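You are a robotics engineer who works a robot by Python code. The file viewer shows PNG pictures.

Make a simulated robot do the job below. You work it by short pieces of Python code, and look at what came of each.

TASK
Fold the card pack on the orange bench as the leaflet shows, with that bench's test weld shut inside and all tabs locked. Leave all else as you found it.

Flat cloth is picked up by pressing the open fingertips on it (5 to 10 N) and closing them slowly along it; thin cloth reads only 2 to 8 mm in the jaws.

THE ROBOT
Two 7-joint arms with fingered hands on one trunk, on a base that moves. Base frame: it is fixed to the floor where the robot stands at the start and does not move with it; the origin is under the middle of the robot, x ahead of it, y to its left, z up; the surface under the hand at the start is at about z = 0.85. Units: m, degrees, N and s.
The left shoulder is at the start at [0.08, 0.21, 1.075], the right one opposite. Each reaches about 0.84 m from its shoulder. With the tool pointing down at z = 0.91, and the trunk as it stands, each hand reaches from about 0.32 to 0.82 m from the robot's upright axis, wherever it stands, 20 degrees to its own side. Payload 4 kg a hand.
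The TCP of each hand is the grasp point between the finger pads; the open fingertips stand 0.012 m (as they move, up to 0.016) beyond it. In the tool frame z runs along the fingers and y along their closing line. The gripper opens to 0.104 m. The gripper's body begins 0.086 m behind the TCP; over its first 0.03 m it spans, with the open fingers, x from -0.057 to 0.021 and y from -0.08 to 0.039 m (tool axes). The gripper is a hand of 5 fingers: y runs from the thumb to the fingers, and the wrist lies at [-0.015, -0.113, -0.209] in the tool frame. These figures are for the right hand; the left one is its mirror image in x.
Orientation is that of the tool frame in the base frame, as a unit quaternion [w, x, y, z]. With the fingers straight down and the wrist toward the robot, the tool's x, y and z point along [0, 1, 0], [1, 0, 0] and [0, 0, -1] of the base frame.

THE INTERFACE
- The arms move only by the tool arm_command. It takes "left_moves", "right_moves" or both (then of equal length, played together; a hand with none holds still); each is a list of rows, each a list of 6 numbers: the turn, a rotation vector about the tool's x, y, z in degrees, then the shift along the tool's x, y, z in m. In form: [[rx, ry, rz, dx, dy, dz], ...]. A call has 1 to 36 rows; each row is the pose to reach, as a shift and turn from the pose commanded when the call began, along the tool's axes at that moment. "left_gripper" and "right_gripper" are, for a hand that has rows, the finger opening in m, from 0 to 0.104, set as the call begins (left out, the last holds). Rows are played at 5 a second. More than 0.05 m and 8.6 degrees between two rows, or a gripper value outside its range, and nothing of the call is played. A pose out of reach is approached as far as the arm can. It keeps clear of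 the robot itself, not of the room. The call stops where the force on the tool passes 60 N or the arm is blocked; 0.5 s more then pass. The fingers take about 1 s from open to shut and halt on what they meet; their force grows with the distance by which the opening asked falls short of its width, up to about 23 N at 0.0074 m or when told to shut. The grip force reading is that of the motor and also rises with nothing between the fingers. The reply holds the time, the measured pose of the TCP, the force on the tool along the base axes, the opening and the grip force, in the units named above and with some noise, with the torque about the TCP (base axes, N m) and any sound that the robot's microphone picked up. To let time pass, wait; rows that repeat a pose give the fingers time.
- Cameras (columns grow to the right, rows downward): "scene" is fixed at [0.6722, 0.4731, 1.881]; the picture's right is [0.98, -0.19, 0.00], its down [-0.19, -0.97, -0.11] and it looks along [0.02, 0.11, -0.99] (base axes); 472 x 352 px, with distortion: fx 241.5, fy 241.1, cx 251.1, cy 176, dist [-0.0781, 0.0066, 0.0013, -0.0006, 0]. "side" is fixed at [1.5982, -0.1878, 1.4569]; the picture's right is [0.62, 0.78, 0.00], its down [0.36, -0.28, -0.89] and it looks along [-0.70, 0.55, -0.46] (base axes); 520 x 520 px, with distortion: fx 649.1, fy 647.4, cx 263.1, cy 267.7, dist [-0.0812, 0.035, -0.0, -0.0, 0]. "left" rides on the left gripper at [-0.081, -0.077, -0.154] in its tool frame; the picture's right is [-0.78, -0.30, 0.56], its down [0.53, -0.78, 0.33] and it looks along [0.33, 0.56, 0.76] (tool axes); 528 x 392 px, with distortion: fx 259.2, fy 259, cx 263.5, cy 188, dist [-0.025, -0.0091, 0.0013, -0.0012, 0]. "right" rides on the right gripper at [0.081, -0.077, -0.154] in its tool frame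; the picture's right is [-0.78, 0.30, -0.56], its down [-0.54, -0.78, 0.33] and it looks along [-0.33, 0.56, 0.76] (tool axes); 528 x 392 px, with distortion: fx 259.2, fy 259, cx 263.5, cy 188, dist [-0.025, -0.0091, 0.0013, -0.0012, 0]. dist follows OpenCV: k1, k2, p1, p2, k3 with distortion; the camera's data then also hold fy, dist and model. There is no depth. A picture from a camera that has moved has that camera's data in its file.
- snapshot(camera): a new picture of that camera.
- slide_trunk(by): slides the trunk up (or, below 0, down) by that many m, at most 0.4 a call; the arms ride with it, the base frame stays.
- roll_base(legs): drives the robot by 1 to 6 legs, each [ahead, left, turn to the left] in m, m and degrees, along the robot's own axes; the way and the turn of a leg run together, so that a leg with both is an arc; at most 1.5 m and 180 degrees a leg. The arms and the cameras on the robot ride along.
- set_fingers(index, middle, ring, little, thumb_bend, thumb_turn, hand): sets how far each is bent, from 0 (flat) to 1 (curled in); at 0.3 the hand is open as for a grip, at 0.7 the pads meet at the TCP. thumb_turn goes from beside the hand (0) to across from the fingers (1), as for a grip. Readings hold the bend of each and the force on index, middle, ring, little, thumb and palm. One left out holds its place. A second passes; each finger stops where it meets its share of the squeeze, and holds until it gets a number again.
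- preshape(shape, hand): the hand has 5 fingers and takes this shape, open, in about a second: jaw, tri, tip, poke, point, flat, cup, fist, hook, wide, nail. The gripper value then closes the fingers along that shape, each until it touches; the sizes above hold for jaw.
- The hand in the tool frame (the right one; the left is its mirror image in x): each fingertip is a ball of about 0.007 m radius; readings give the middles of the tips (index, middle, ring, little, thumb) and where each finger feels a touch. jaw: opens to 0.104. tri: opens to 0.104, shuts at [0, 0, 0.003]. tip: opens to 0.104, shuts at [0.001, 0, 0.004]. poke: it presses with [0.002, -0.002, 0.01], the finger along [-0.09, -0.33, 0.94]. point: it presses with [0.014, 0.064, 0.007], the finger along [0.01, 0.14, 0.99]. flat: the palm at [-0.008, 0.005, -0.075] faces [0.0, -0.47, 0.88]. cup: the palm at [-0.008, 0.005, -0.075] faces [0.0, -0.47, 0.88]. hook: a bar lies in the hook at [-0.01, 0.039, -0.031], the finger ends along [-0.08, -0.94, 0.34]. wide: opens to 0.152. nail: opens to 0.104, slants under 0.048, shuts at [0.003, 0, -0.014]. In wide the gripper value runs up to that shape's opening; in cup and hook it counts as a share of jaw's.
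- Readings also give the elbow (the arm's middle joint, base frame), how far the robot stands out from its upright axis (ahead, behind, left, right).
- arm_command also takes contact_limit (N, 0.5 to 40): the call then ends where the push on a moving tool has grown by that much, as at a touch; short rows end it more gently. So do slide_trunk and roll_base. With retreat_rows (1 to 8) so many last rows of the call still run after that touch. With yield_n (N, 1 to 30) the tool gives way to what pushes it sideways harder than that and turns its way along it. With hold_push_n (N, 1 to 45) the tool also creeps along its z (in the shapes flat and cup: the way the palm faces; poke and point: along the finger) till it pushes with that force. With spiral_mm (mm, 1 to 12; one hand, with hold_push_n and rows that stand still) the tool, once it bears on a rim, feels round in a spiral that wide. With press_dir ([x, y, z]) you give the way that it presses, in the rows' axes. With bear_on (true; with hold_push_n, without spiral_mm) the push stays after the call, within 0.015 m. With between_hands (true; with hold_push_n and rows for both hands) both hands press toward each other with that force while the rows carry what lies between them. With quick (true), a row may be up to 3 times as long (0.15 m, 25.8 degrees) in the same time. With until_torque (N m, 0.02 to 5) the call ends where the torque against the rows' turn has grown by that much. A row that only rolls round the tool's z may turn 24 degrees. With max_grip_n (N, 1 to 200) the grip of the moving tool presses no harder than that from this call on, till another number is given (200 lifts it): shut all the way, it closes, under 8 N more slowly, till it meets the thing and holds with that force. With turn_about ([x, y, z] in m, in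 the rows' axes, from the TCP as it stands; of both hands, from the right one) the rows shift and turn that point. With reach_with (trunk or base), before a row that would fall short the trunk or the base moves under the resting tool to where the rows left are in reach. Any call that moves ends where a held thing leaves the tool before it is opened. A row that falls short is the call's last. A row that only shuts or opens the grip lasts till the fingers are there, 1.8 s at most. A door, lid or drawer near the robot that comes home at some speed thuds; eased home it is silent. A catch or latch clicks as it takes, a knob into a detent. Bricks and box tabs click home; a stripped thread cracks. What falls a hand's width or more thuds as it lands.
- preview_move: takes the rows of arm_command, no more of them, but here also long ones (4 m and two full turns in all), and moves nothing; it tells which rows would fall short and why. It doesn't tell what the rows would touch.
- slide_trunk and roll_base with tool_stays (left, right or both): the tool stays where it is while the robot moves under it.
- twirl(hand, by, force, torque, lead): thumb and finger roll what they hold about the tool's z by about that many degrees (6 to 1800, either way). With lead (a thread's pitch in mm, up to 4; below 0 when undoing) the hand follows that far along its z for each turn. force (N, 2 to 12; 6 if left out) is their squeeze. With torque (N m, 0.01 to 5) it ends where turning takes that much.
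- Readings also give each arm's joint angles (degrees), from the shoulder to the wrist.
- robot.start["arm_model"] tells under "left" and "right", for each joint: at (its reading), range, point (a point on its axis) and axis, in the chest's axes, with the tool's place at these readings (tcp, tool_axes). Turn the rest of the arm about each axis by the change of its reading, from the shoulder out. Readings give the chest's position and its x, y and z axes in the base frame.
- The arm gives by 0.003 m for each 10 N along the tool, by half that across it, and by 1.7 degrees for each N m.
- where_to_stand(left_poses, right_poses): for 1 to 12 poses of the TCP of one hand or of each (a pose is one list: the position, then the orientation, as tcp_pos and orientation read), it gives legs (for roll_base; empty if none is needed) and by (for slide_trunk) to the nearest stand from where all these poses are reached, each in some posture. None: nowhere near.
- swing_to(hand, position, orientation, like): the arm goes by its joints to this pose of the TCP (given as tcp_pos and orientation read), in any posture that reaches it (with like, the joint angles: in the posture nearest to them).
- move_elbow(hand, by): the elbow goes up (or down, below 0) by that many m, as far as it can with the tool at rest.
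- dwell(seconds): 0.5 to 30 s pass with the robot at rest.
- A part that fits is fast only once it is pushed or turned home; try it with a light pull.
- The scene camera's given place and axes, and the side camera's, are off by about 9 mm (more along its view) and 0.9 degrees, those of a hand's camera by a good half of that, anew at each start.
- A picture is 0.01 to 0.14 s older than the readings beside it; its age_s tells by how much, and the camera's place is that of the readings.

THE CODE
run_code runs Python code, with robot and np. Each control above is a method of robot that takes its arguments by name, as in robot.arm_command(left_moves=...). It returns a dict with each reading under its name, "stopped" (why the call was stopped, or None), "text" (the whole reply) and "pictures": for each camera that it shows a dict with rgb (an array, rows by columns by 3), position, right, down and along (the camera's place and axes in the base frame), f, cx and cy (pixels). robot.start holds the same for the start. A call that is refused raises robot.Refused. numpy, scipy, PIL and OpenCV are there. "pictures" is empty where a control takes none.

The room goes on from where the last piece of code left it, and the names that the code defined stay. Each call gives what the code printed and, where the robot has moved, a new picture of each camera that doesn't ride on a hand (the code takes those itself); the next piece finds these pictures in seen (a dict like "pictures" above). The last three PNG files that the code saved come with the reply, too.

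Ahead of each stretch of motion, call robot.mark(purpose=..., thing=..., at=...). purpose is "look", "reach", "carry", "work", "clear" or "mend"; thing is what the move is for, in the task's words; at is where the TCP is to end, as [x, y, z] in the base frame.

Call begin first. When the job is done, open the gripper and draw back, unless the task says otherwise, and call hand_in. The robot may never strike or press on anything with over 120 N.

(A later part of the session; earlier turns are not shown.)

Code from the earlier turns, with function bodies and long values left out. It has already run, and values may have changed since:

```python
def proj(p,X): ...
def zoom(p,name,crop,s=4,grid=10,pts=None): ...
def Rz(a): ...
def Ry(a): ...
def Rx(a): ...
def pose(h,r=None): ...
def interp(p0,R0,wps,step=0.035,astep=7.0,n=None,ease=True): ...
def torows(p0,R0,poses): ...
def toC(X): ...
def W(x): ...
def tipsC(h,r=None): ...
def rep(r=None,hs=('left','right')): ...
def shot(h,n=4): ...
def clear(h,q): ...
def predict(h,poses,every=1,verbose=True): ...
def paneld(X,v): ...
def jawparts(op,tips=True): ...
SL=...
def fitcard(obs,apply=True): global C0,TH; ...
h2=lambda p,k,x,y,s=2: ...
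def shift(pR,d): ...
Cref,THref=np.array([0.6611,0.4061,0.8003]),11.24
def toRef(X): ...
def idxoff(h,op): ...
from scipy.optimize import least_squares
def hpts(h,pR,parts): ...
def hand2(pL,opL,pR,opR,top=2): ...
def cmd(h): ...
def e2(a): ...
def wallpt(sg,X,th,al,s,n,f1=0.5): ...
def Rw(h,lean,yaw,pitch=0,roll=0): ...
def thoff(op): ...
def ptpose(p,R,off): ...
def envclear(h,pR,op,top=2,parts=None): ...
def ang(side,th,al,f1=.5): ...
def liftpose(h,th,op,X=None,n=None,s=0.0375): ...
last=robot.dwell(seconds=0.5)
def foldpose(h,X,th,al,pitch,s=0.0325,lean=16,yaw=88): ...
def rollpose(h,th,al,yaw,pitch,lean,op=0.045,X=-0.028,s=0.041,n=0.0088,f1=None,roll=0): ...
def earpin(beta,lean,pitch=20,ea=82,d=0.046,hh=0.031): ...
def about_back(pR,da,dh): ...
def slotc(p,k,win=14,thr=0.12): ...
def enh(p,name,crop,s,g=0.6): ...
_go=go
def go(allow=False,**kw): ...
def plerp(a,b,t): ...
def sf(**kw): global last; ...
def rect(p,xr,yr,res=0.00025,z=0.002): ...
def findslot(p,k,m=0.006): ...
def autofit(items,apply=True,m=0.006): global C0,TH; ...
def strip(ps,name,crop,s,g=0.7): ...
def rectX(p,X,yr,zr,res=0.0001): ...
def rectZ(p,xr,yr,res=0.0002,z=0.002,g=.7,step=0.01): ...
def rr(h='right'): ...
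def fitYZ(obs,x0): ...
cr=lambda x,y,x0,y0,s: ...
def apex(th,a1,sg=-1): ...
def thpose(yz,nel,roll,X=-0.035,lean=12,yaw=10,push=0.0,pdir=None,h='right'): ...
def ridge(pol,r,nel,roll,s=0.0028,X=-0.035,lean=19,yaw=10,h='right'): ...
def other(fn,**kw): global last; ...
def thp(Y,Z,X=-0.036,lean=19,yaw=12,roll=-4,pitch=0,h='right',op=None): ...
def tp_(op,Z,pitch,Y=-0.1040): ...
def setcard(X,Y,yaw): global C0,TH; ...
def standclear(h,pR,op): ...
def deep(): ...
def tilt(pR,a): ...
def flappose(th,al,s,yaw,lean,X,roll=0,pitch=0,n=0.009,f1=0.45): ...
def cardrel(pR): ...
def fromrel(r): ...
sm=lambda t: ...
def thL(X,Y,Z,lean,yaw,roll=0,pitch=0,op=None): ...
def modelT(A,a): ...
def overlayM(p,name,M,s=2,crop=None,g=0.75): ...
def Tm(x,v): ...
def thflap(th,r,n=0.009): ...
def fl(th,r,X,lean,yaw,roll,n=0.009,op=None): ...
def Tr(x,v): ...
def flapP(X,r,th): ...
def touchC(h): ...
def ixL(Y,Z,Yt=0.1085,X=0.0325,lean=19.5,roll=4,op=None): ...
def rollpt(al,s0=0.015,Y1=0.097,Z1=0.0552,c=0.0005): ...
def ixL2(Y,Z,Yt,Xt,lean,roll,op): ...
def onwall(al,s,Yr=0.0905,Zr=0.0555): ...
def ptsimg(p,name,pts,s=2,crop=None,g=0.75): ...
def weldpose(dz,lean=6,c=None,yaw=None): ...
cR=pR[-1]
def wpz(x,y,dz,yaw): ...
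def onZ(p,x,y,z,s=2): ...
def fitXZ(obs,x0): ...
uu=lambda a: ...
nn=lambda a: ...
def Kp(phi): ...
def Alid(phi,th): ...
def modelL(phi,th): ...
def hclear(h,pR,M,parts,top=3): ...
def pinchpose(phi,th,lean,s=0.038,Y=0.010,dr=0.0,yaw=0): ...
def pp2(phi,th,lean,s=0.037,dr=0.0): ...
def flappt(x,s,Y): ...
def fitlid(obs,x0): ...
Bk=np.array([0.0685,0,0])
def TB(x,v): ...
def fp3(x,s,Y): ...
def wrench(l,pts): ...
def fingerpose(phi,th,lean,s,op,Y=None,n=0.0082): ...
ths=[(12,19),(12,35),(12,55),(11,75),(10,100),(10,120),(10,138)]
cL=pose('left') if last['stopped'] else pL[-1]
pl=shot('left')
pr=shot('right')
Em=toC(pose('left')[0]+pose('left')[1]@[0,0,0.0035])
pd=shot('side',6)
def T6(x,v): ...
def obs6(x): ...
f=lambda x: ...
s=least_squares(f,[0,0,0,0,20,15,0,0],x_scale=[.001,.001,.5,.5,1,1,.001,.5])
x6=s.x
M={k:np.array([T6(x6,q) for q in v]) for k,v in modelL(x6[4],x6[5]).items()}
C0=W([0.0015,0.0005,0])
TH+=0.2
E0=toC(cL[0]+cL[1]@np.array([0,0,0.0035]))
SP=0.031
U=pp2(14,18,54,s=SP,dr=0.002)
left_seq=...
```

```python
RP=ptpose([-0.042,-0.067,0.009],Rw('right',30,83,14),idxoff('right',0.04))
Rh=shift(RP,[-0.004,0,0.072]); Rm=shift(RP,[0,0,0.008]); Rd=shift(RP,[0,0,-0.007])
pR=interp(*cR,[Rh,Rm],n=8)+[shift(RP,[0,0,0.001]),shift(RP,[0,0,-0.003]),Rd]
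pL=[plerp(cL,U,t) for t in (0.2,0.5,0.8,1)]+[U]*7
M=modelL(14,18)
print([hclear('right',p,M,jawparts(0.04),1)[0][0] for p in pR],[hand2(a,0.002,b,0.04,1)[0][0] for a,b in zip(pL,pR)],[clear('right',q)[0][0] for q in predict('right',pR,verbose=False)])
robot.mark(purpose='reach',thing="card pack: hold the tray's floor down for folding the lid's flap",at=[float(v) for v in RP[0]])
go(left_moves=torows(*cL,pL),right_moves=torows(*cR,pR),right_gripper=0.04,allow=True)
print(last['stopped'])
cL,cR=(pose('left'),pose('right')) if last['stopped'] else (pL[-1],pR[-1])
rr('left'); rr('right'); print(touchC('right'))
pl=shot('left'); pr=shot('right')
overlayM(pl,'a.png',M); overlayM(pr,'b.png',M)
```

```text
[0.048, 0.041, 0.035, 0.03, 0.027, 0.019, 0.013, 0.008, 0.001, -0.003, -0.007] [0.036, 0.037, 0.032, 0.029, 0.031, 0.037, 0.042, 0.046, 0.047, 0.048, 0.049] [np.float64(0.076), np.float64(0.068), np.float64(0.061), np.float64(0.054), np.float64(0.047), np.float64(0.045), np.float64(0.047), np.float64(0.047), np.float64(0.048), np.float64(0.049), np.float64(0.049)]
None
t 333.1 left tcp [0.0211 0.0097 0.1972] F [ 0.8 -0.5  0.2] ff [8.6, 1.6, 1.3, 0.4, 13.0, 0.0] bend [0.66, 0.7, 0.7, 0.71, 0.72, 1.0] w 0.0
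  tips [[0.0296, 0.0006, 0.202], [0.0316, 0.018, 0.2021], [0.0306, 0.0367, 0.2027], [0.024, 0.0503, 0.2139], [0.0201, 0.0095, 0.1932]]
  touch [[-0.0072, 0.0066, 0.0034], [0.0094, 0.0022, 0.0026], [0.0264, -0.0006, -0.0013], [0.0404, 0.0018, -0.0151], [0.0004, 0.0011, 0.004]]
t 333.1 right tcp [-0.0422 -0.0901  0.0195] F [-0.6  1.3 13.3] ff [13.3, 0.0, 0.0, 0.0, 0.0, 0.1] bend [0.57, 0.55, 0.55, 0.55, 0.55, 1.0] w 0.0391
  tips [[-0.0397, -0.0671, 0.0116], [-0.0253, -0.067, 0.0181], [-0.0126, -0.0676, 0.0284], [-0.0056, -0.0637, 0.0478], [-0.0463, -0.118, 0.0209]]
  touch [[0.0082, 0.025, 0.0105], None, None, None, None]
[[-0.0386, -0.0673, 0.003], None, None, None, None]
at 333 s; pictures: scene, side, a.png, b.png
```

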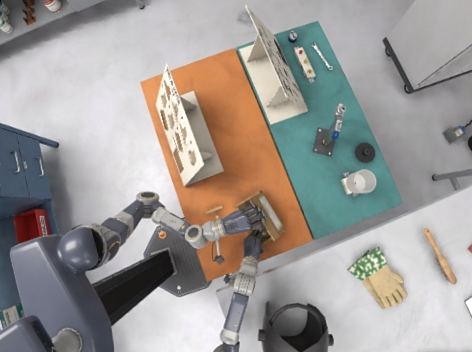

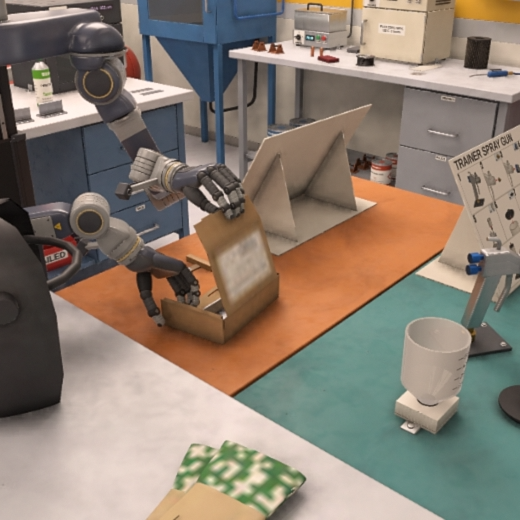

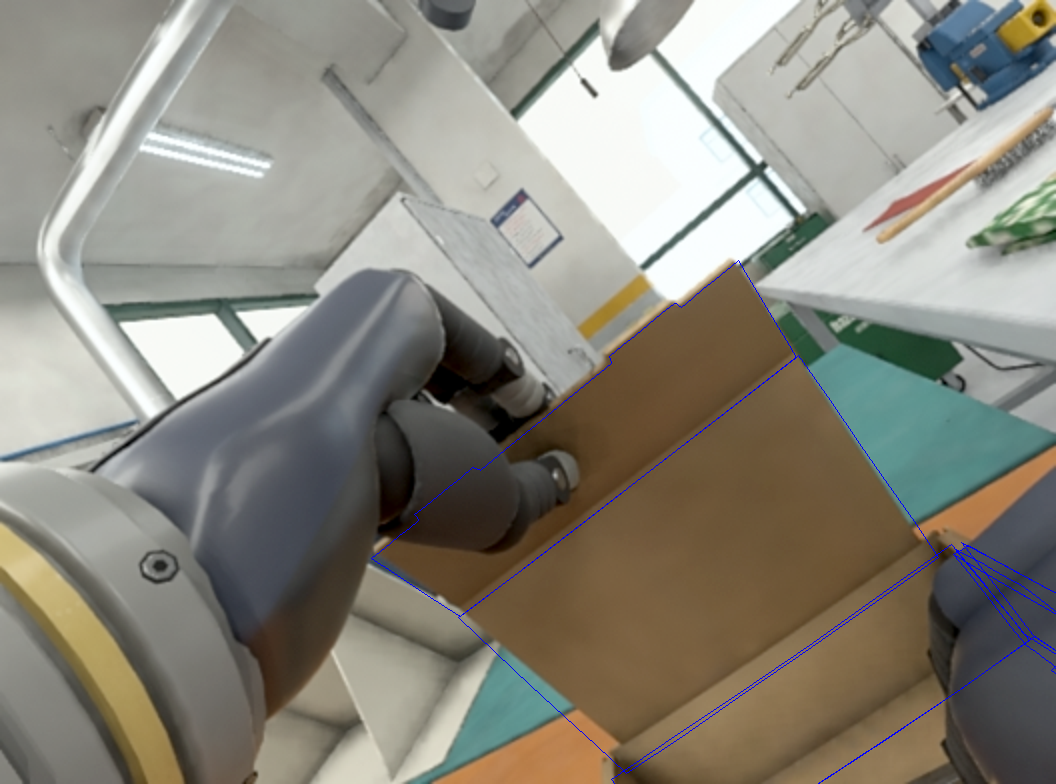

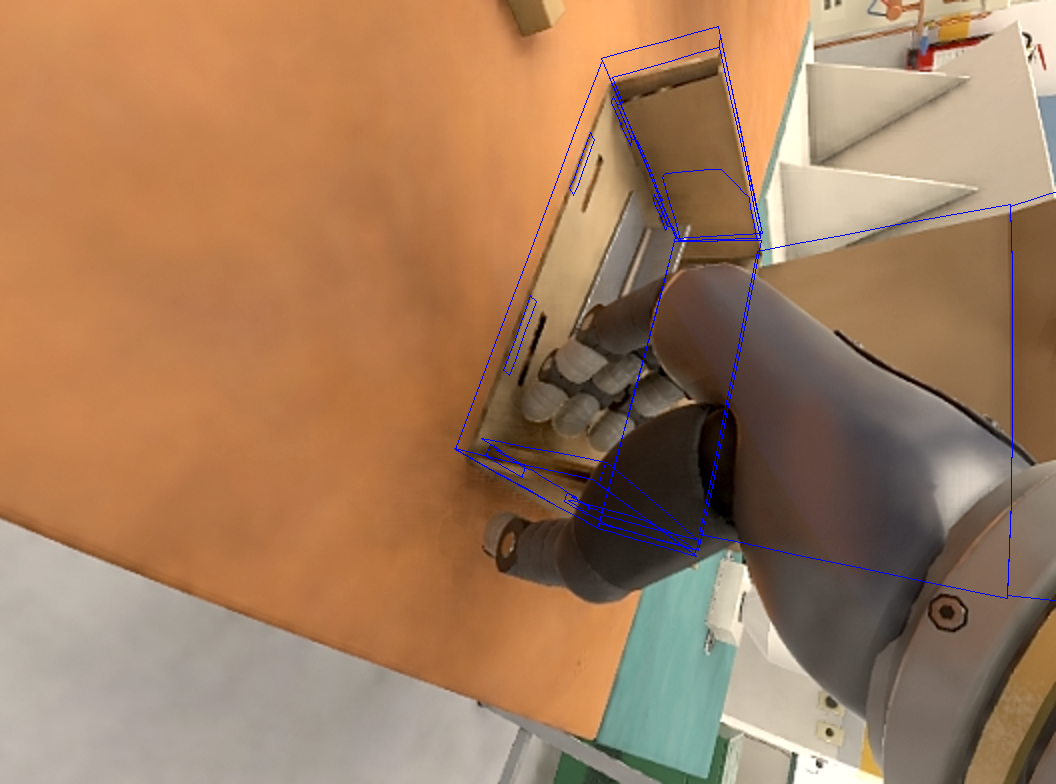

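```python
fitcard([h2(pr,'FL',592,183),h2(pr,'FR',532,350)])
autofit([(pr,['FL','FR'])],True,0.004)
print(toRef(C0),TH-THref)
x=fitlid([(pl,0.052,-0.084,733,261),(pl,0.052,0.084,372,552),(pl,0,-0.087,793,354),(pl,0,0.087,466,598)],[20,15])
M=modelL(*x); overlayM(pl,'a.png',M); overlayM(pr,'b.png',M)
Em=toC(pose('left')[0]+pose('left')[1]@[0,0,0.0035]); print(Em,Kp(x[0])+SP*uu(x[0]+x[1]),toC(cL[0]+cL[1]@[0,0,0.0035]),tipsC('right')[0])
```

```text
card moved [ 0.0114 -0.0016 -0.591 ] res [-0.3  0.1  0.1 -0.1]
C0 [0.6975 0.4224 0.8003] TH 21.54125608946673
FL [0.9 0.6] score 0.23
FR [-0.4  0.9] score 0.36
moved [ 0.0002 -0.     -0.7979] res mm [ 0.   0.1 -0.  -0.1]
C0 [0.6978 0.4225 0.8003] TH 20.74331881634358
[0.0392 0.009  0.    ] 9.503318816343581
phi,theta [15.  17.7] [ 2.8  0.8  8.  -2.8  2.1 -0.7  2.2  2.1]
[0.012  0.0112 0.1951] [0.0225 0.195 ] [0.0135 0.0114 0.1938] [-0.0497 -0.0667  0.0116]
at 333 s; pictures: a.png, b.png
```

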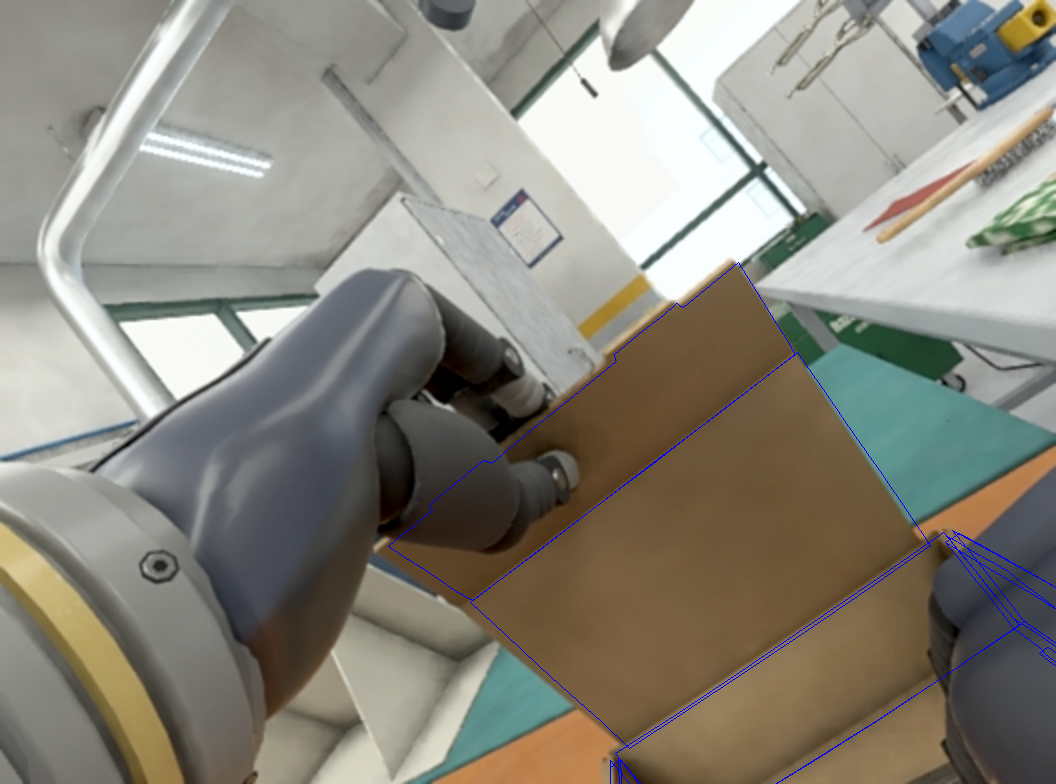

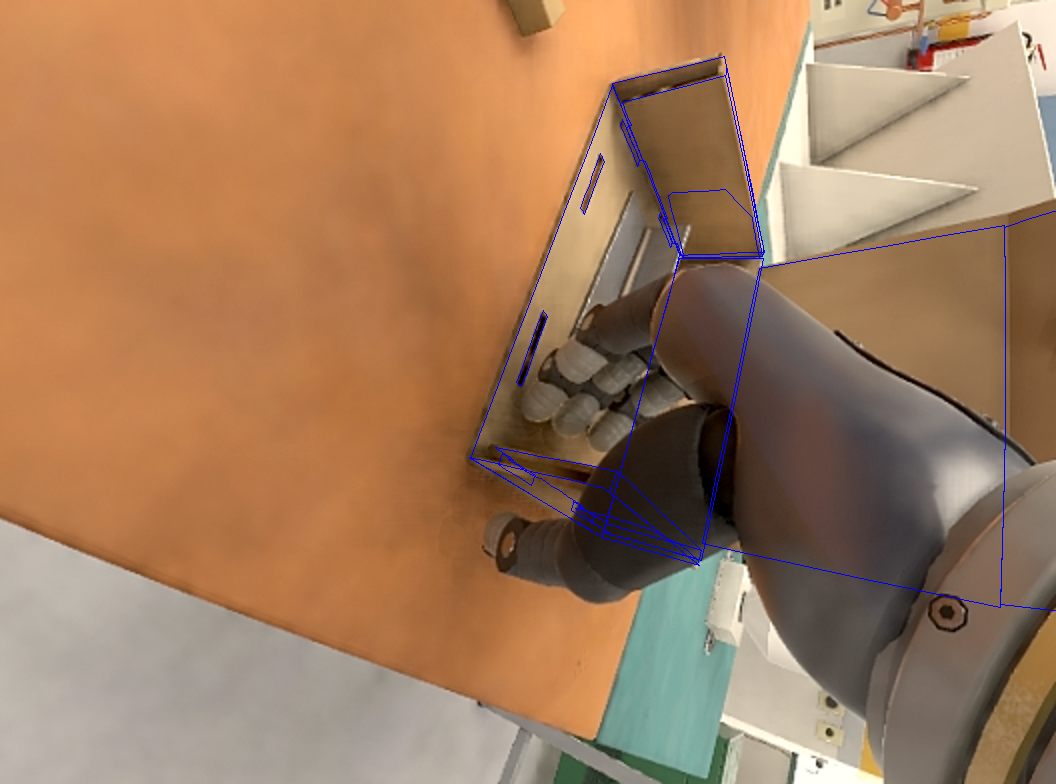

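```python
Rrel=Ry(54-24)@Rz(-TH)@cL[1]; E0=toC(cL[0]+cL[1]@np.array([0,0,0.0035])); SP=0.034
seq=[(16.5,21,56,0.002),(15.5,24,58.5,0.005),(14.5,29,61,0.008),(13.5,36,63,0.009),(12.5,44,64,0.009)]
pa=[pp2(a,b,c,s=SP,dr=d) for a,b,c,d in seq]
qs=predict('left',pa,verbose=False)
for p,q in zip(pa,qs): print(toC(p[0]+p[1]@[0,0,0.0035]).round(4),q.round(0),clear('left',q)[0],hand2(p,0.002,cR,0.04,1))
robot.mark(purpose='work',thing="front flap of the card pack's lid",at=[float(v) for v in pa[-1][0]])
go(left_moves=torows(*cL,pa),left_gripper=0.0,max_grip_n=22,allow=True)
print(last['stopped'])
cL,cR=(pose('left'),pose('right')) if last['stopped'] else (pa[-1],cR)
rr('left'); print(np.array(last['left_torque'])@Rz(TH),last['right_ft_force'])
pl=shot('left'); pr=shot('right')
M=modelL(12.5,44)
overlayM(pl,'a.png',M); overlayM(pr,'b.png',M)
```

```text
[0.0162 0.0114 0.1932] [ 49.  24. -79. 110. -43. -43.  54.] (np.float64(0.129), 'elbow', 'stand') [(0.047, 'cam', 'wrist')]
[0.018  0.0114 0.1901] [ 51.  22. -80. 108. -49. -39.  57.] (np.float64(0.138), 'elbow', 'stand') [(0.044, 'cam', 'wrist')]
[0.0189 0.0114 0.1861] [ 53.  19. -81. 107. -57. -35.  62.] (np.float64(0.148), 'elbow', 'stand') [(0.041, 'cam', 'wrist')]
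[0.0186 0.0114 0.1831] [ 54.  16. -82. 105. -64. -32.  66.] (np.float64(0.155), 'fore', 'stand') [(0.04, 'cam', 'wrist')]
[0.0179 0.0114 0.1802] [ 56.  15. -82. 105. -68. -30.  69.] (np.float64(0.158), 'fore', 'stand') [(0.04, 'cam', 'wrist')]
None
t 334.6 left tcp [0.0095 0.0104 0.1893] F [-6.2  1.5 10.9] ff [16.6, 5.0, 3.3, 1.6, 22.8, 0.0] bend [0.66, 0.69, 0.7, 0.71, 0.72, 1.0] w 0.0009
  tips [[0.0175, 0.0024, 0.1955], [0.0188, 0.0189, 0.196], [0.0188, 0.0367, 0.196], [0.0102, 0.0507, 0.2072], [0.0099, 0.009, 0.1881]]
  touch [[-0.0059, 0.007, 0.0033], [0.0108, 0.0039, 0.0034], [0.0278, 0.0007, 0.0001], [0.0406, 0.003, -0.0142], [-0.0007, 0.0032, 0.0018]]
[ 0.1009  0.0687 -0.02  ] [1.6, -1.6, 13.9]
at 335 s; pictures: scene, side, a.png, b.png
```

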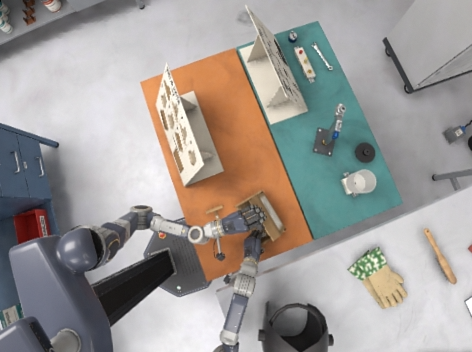

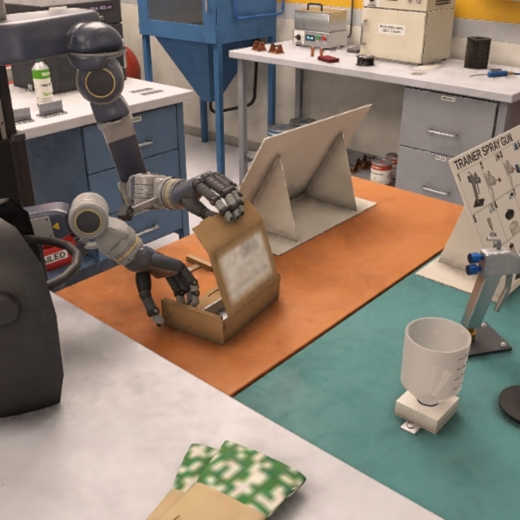

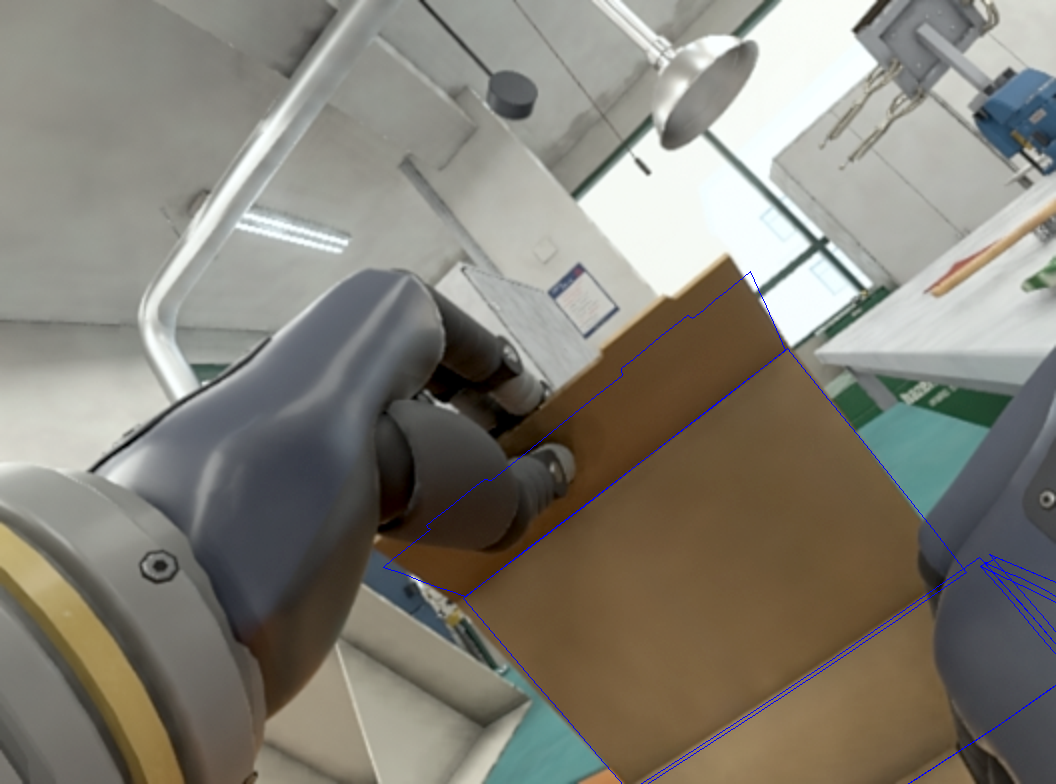

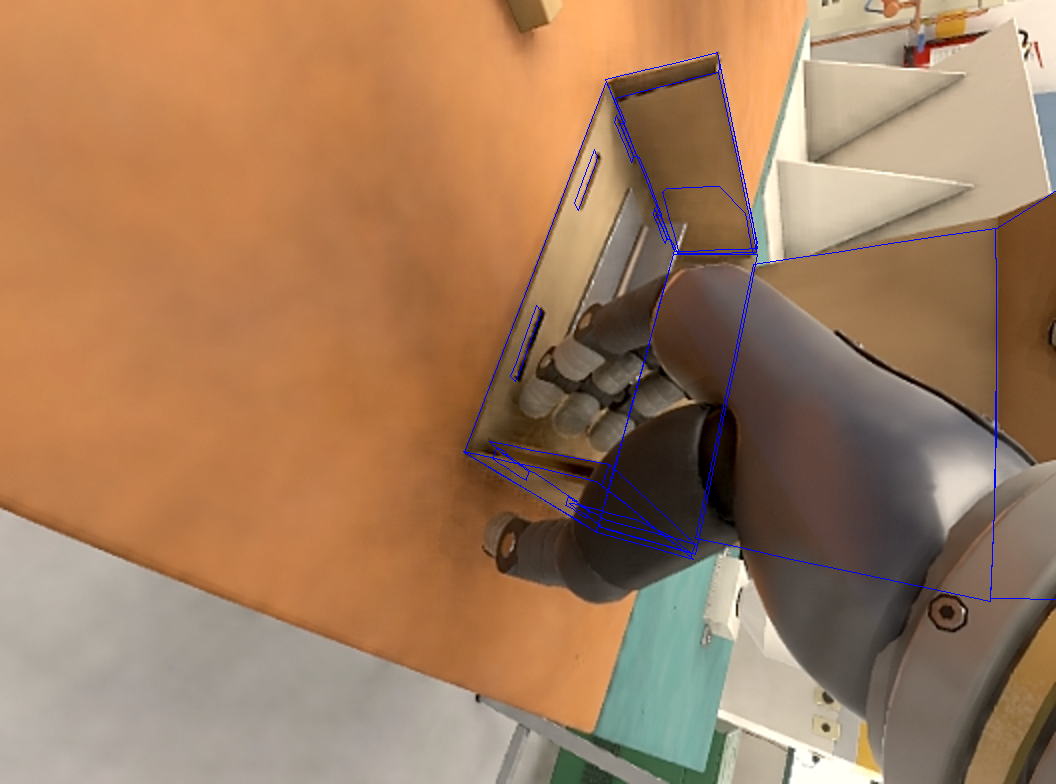

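```python
seq=[(13.5,51,64,0.009),(14,58,64,0.008),(14,65,64,0.007),(14,72,63,0.006),(14,79,62,0.005)]
pa=[pp2(a,b,c,s=SP,dr=d) for a,b,c,d in seq]
qs=predict('left',pa,verbose=False)
for p,q in zip(pa,qs): print(toC(p[0]+p[1]@[0,0,0.0035]).round(4),q.round(0),clear('left',q)[0],hand2(p,0.002,cR,0.04,1))
robot.mark(purpose='work',thing="front flap of the card pack's lid",at=[float(v) for v in pa[-1][0]])
go(left_moves=torows(*cL,pa),left_gripper=0.0,max_grip_n=14,allow=True)
print(last['stopped'])
cL,cR=(pose('left'),pose('right')) if last['stopped'] else (pa[-1],cR)
rr('left'); print(touchC('left'),np.array(last['left_torque'])@Rz(TH),last['right_ft_force'])
pl=shot('left'); pr=shot('right'); pd=shot('side')
M=modelL(14,75)
overlayM(pl,'a.png',M); overlayM(pr,'b.png',M); overlayM(pd,'c.png',M,5,(130,170,300,350))
```

```text
[0.0137 0.0114 0.1756] [ 57.  12. -82. 104. -71. -28.  70.] (np.float64(0.166), 'fore', 'stand') [(0.042, 'cam', 'wrist')]
[0.0109 0.0114 0.1722] [ 59.  10. -84. 104. -73. -27.  70.] (np.float64(0.17), 'fore', 'stand') [(0.043, 'cam', 'wrist')]
[0.0097 0.0114 0.1692] [ 61.   9. -84. 104. -74. -25.  71.] (np.float64(0.169), 'cam', 'white') [(0.043, 'cam', 'wrist')]
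[0.0089 0.0114 0.166 ] [ 61.   9. -85. 104. -72. -26.  69.] (np.float64(0.169), 'cam', 'white') [(0.044, 'cam', 'palm')]
[0.0086 0.0114 0.1628] [ 61.   9. -85. 104. -69. -27.  67.] (np.float64(0.169), 'cam', 'white') [(0.044, 'cam', 'wrist')]
None
t 336.2 left tcp [-0.0034  0.011   0.1786] F [-9.9  1.9 19.4] ff [10.8, 6.4, 5.7, 1.0, 14.5, 0.0] bend [0.63, 0.67, 0.69, 0.71, 0.73, 1.0] w 0.0013
  tips [[0.0062, 0.0021, 0.1869], [0.0067, 0.0195, 0.1862], [0.0061, 0.0367, 0.1873], [-0.0039, 0.0535, 0.1952], [-0.0039, 0.0098, 0.1785]]
  touch [[-0.0064, 0.0093, 0.0051], [0.0103, 0.0055, 0.004], [0.0265, 0.0021, 0.0013], [0.0406, 0.0031, -0.0126], [-0.0001, 0.0042, 0.0009]]
[[0.0039, 0.0025, 0.1838], [0.0043, 0.0196, 0.183], [0.0033, 0.0363, 0.1831], [-0.0061, 0.0514, 0.1919], [-0.0008, 0.01, 0.1819]] [ 0.1481 -0.1737 -0.03  ] [3.9, -1.8, 11.8]
at 336 s; pictures: scene, side, a.png, b.png, c.png
```

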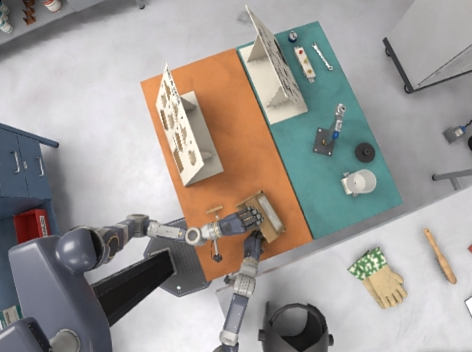

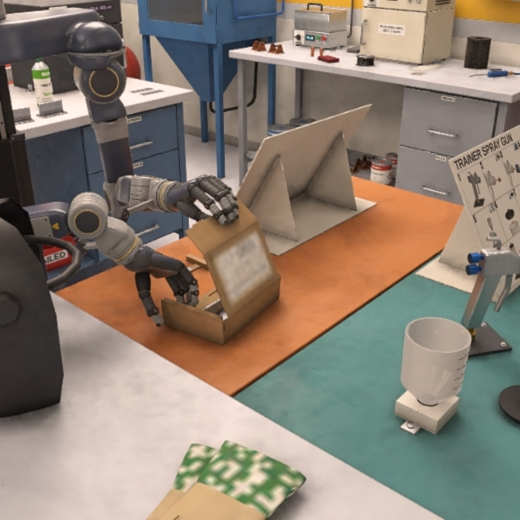

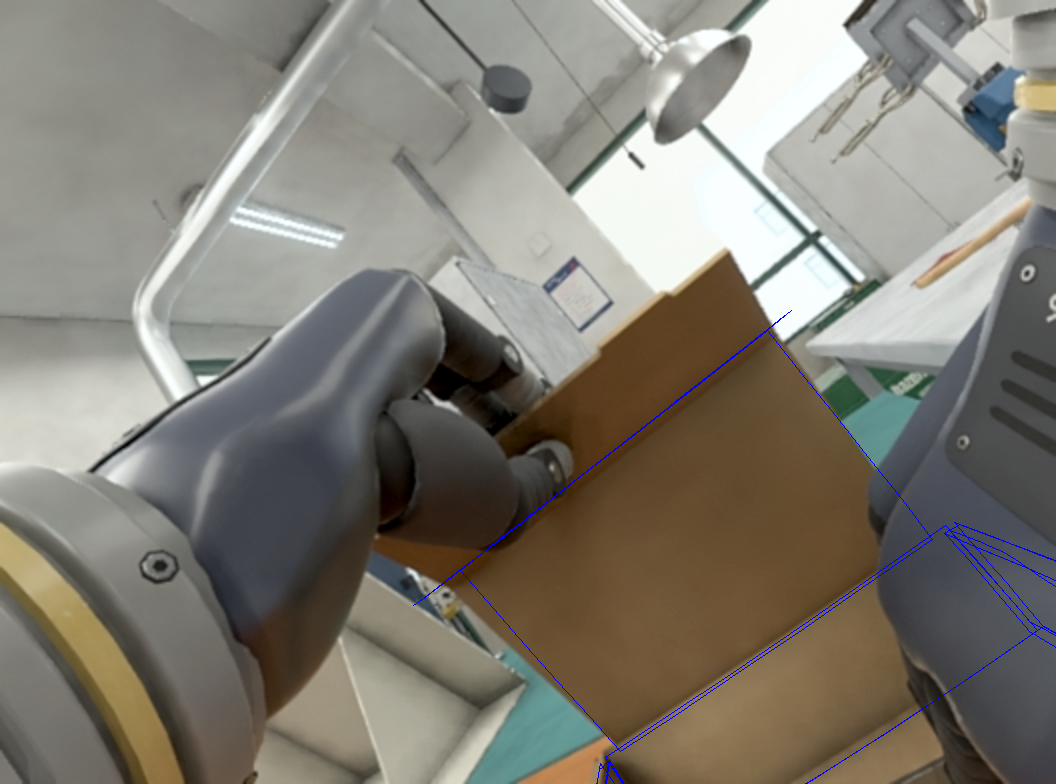

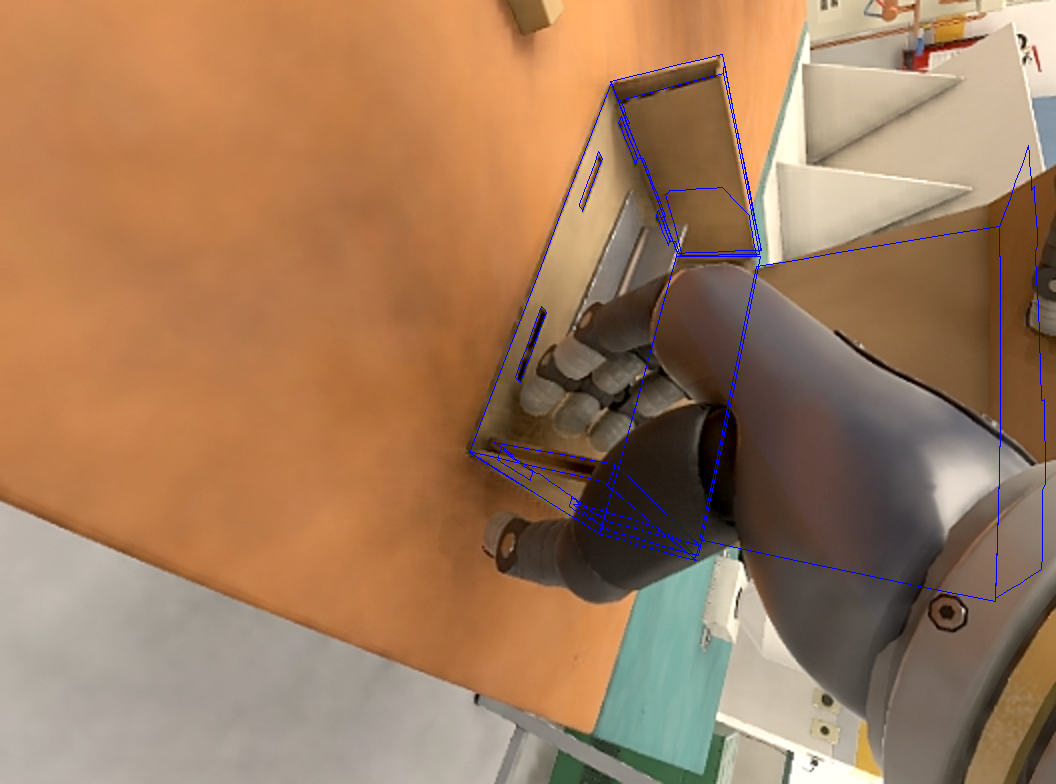

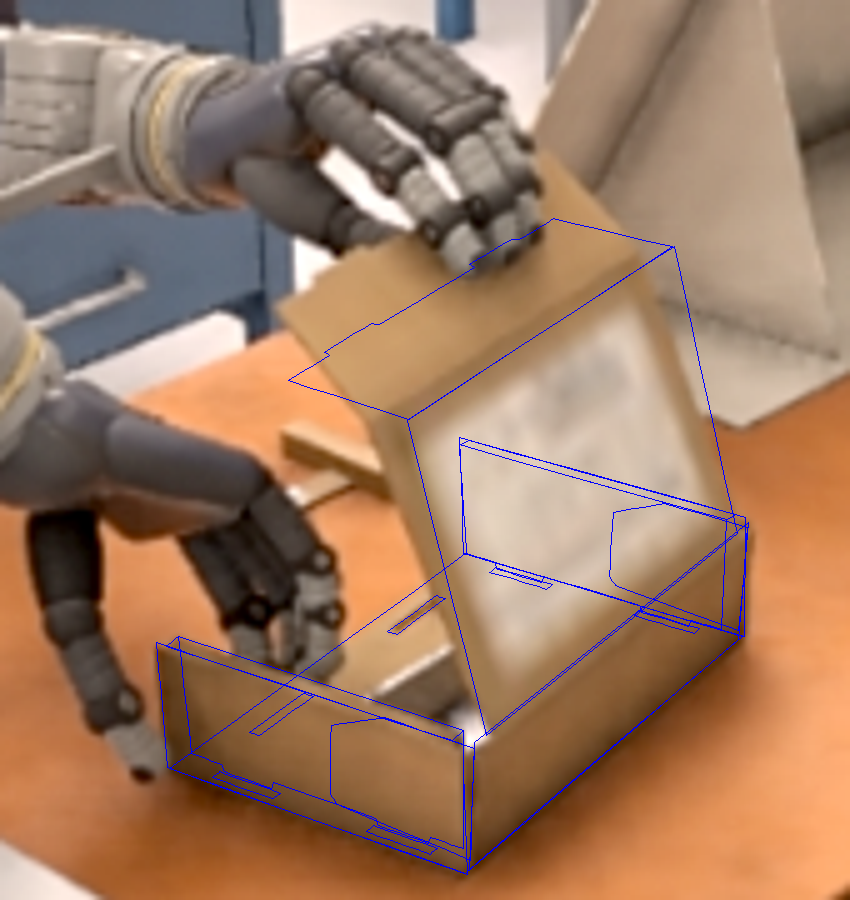

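```python
def fitlid2(obs,x0):
    f=lambda x:np.concatenate([proj(p,flappt(x,s,Y))[0]-[u,v] for p,s,Y,u,v in obs])
    s=least_squares(f,x0); print('phi,theta',s.x.round(1),s.fun.round(1)); return s.x
t=lambda a,b:(a/2-.5,b/2-.5); D=lambda a,b:cr(a,b,130,170,5)
x=fitlid2([(pl,0.052,-0.084,*t(726,250)),(pl,0.052,0.084,*t(372,540)),(pl,0,-0.087,*t(783,342)),(pl,0,0.087,*t(458,592)),(pr,0,0.087,*t(989,205)),(pd,0.052,-0.084,*D(279,304)),(pd,0,-0.087,*D(374,428)),(pd,0.052,0.084,*D(547,152))],[22,30])
k=Kp(x[0]); wrench(last,{'K':[k[0],0,k[1]],'H':[.07,0,.0545],'B':Bk}); print(k)
M=modelL(*x); overlayM(pl,'a.png',M); overlayM(pd,'c.png',M,5,(130,170,300,350)); enh(pl,'b.png',(180,150,330,300),6)
print(last['left_fingertips'],last['left_touch'])
```

```text
phi,theta [21.4 26.3] [ 2.2 -3.2 -1.7  0.4  0.2 -4.1 -1.8 -1.2  2.2  0.2  0.4 -0.4 -0.4 -1.
  0.6 -1.1]
F on card [  9.9  -1.9 -19.4] T [-0.148  0.174  0.03 ] {'K': 0.274, 'H': 0.027, 'B': -0.54}
[0.0267 0.1648]
[[-0.006, 0.0131, 0.0058], [0.011, 0.0094, 0.0047], [0.0279, 0.0069, 0.0018], [0.0435, 0.0065, -0.0123], [-0.0013, -0.0001, -0.0003]] [[-0.0064, 0.0093, 0.0051], [0.0103, 0.0055, 0.004], [0.0265, 0.0021, 0.0013], [0.0406, 0.0031, -0.0126], [-0.0001, 0.0042, 0.0009]]
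at 336 s; pictures: a.png, c.png, b.png
```

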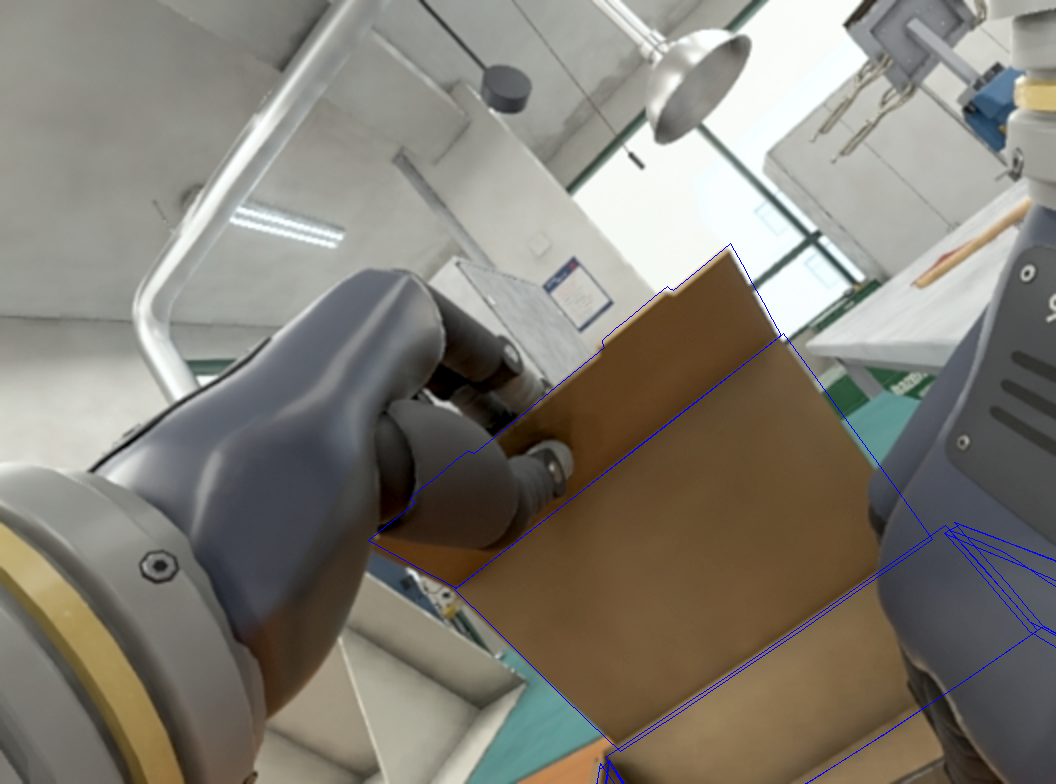

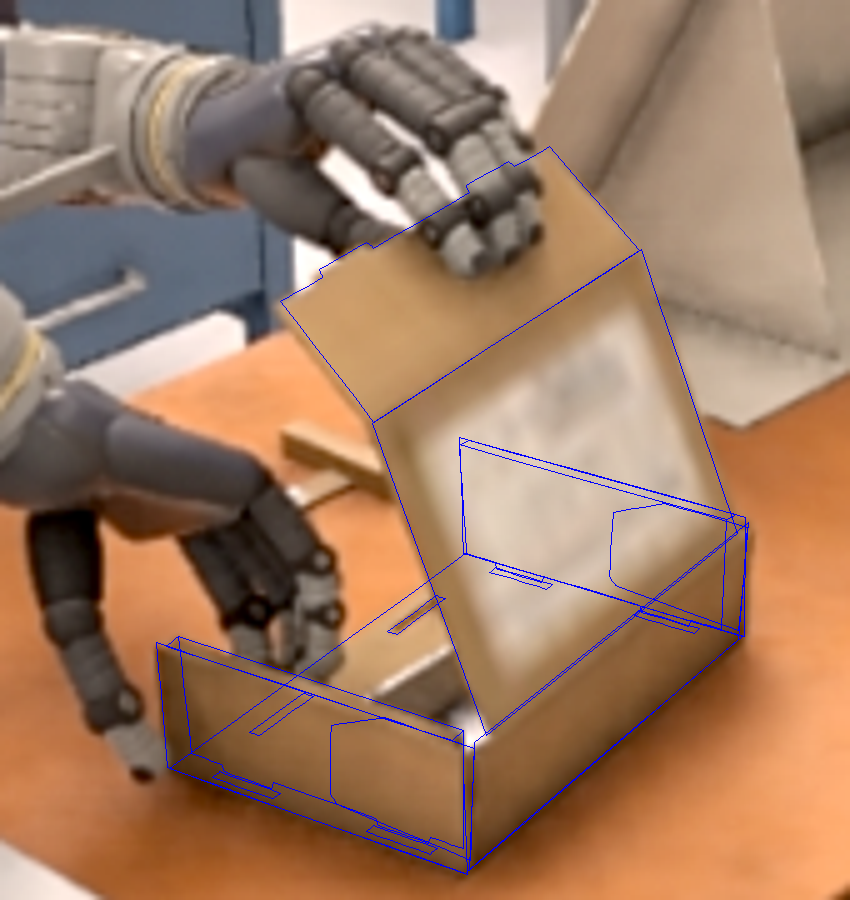

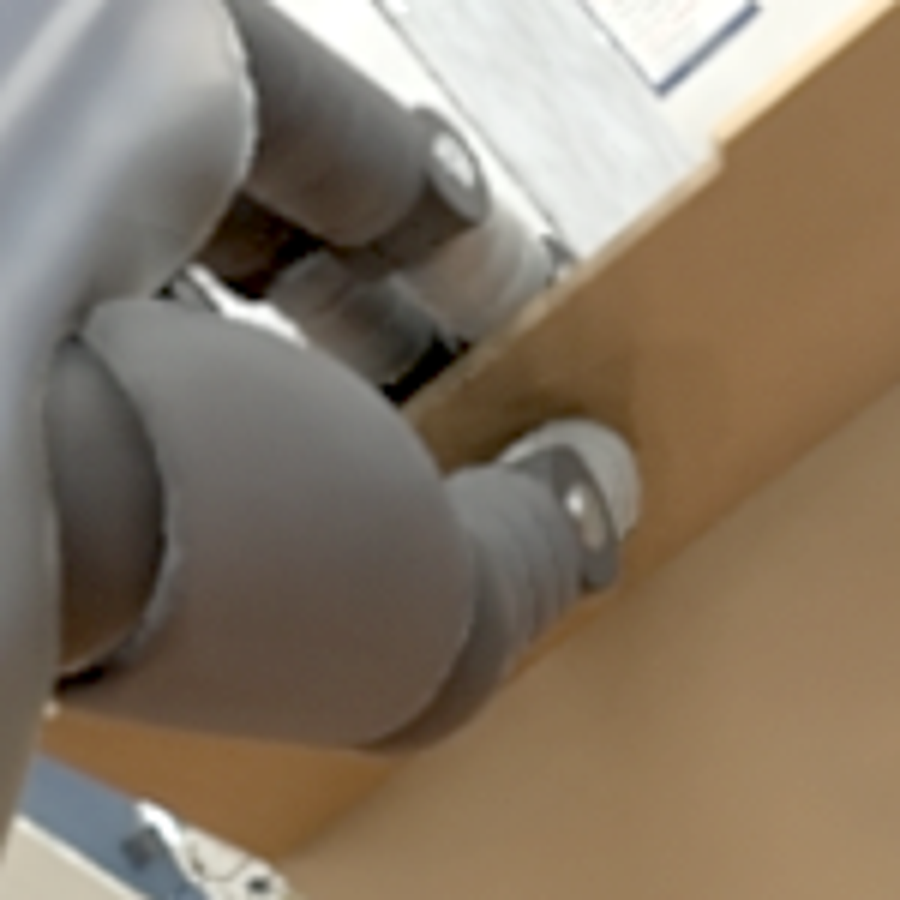

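```python
import inspect
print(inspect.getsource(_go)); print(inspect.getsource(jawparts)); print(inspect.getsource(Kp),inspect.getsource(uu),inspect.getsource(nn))
rep()
pL=shot('left');pR_=shot('right');pD=shot('side');pS=shot('scene')
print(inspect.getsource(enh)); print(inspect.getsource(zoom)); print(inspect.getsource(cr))
overlayM(pD,'a.png',modelL(21.4,26.3),s=3,crop=(100,120,420,420))
overlayM(pR_,'b.png',modelL(21.4,26.3),s=2)
overlayM(pL,'c.png',modelL(21.4,26.3),s=2)
```

```text
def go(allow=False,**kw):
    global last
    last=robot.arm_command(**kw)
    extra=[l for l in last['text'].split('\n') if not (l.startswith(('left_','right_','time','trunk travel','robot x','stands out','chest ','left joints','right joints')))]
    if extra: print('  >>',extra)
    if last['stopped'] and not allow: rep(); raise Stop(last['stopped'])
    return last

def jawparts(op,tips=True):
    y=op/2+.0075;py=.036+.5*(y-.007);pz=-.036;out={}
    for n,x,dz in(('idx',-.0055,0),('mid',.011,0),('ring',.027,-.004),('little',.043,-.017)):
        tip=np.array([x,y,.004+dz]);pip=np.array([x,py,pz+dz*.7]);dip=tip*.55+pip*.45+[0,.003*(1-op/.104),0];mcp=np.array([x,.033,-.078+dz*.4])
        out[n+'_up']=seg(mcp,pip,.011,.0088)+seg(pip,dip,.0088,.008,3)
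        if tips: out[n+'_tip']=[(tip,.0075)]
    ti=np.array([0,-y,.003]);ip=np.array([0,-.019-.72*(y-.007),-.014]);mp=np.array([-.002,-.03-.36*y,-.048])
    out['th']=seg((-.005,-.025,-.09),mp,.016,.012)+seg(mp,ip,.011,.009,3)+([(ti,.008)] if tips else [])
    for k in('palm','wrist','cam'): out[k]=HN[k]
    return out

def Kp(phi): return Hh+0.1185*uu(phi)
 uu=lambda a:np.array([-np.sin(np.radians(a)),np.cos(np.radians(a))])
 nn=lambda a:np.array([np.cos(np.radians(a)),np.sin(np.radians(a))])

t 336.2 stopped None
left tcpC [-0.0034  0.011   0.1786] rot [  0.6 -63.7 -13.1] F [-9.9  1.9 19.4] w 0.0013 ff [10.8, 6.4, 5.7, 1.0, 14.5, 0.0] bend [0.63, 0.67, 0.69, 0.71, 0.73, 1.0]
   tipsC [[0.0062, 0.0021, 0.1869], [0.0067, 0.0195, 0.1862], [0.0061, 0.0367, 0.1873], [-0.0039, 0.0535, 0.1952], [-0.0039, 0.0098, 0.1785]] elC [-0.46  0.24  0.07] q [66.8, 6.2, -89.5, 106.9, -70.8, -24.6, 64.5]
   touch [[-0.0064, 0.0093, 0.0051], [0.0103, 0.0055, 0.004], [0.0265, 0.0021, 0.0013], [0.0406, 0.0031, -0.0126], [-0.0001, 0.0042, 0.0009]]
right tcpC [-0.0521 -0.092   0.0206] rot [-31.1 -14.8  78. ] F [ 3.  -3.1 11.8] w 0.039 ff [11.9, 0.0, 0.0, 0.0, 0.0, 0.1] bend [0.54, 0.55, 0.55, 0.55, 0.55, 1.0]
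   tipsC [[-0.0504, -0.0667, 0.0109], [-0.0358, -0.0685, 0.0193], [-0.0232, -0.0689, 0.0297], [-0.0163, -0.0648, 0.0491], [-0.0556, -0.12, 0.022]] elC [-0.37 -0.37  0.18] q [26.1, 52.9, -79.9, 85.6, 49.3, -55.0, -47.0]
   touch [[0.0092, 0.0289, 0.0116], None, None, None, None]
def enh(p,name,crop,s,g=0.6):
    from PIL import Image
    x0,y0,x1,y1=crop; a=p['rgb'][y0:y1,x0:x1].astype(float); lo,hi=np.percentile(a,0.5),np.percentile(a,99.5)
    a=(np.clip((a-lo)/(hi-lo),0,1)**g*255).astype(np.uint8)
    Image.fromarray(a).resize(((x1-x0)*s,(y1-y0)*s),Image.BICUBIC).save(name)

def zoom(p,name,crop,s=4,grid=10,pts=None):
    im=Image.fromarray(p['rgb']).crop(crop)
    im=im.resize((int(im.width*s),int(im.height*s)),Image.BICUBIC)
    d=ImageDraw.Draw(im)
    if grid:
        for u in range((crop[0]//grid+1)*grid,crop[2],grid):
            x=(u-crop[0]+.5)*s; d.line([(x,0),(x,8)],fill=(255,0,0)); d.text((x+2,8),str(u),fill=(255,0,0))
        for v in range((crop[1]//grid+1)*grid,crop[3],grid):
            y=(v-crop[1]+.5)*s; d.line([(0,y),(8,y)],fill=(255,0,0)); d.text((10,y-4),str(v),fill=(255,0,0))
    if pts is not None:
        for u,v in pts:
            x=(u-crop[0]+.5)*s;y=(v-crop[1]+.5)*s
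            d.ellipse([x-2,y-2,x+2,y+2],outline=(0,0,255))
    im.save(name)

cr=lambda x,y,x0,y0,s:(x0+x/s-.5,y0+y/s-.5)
at 336 s; pictures: a.png, b.png, c.png
```

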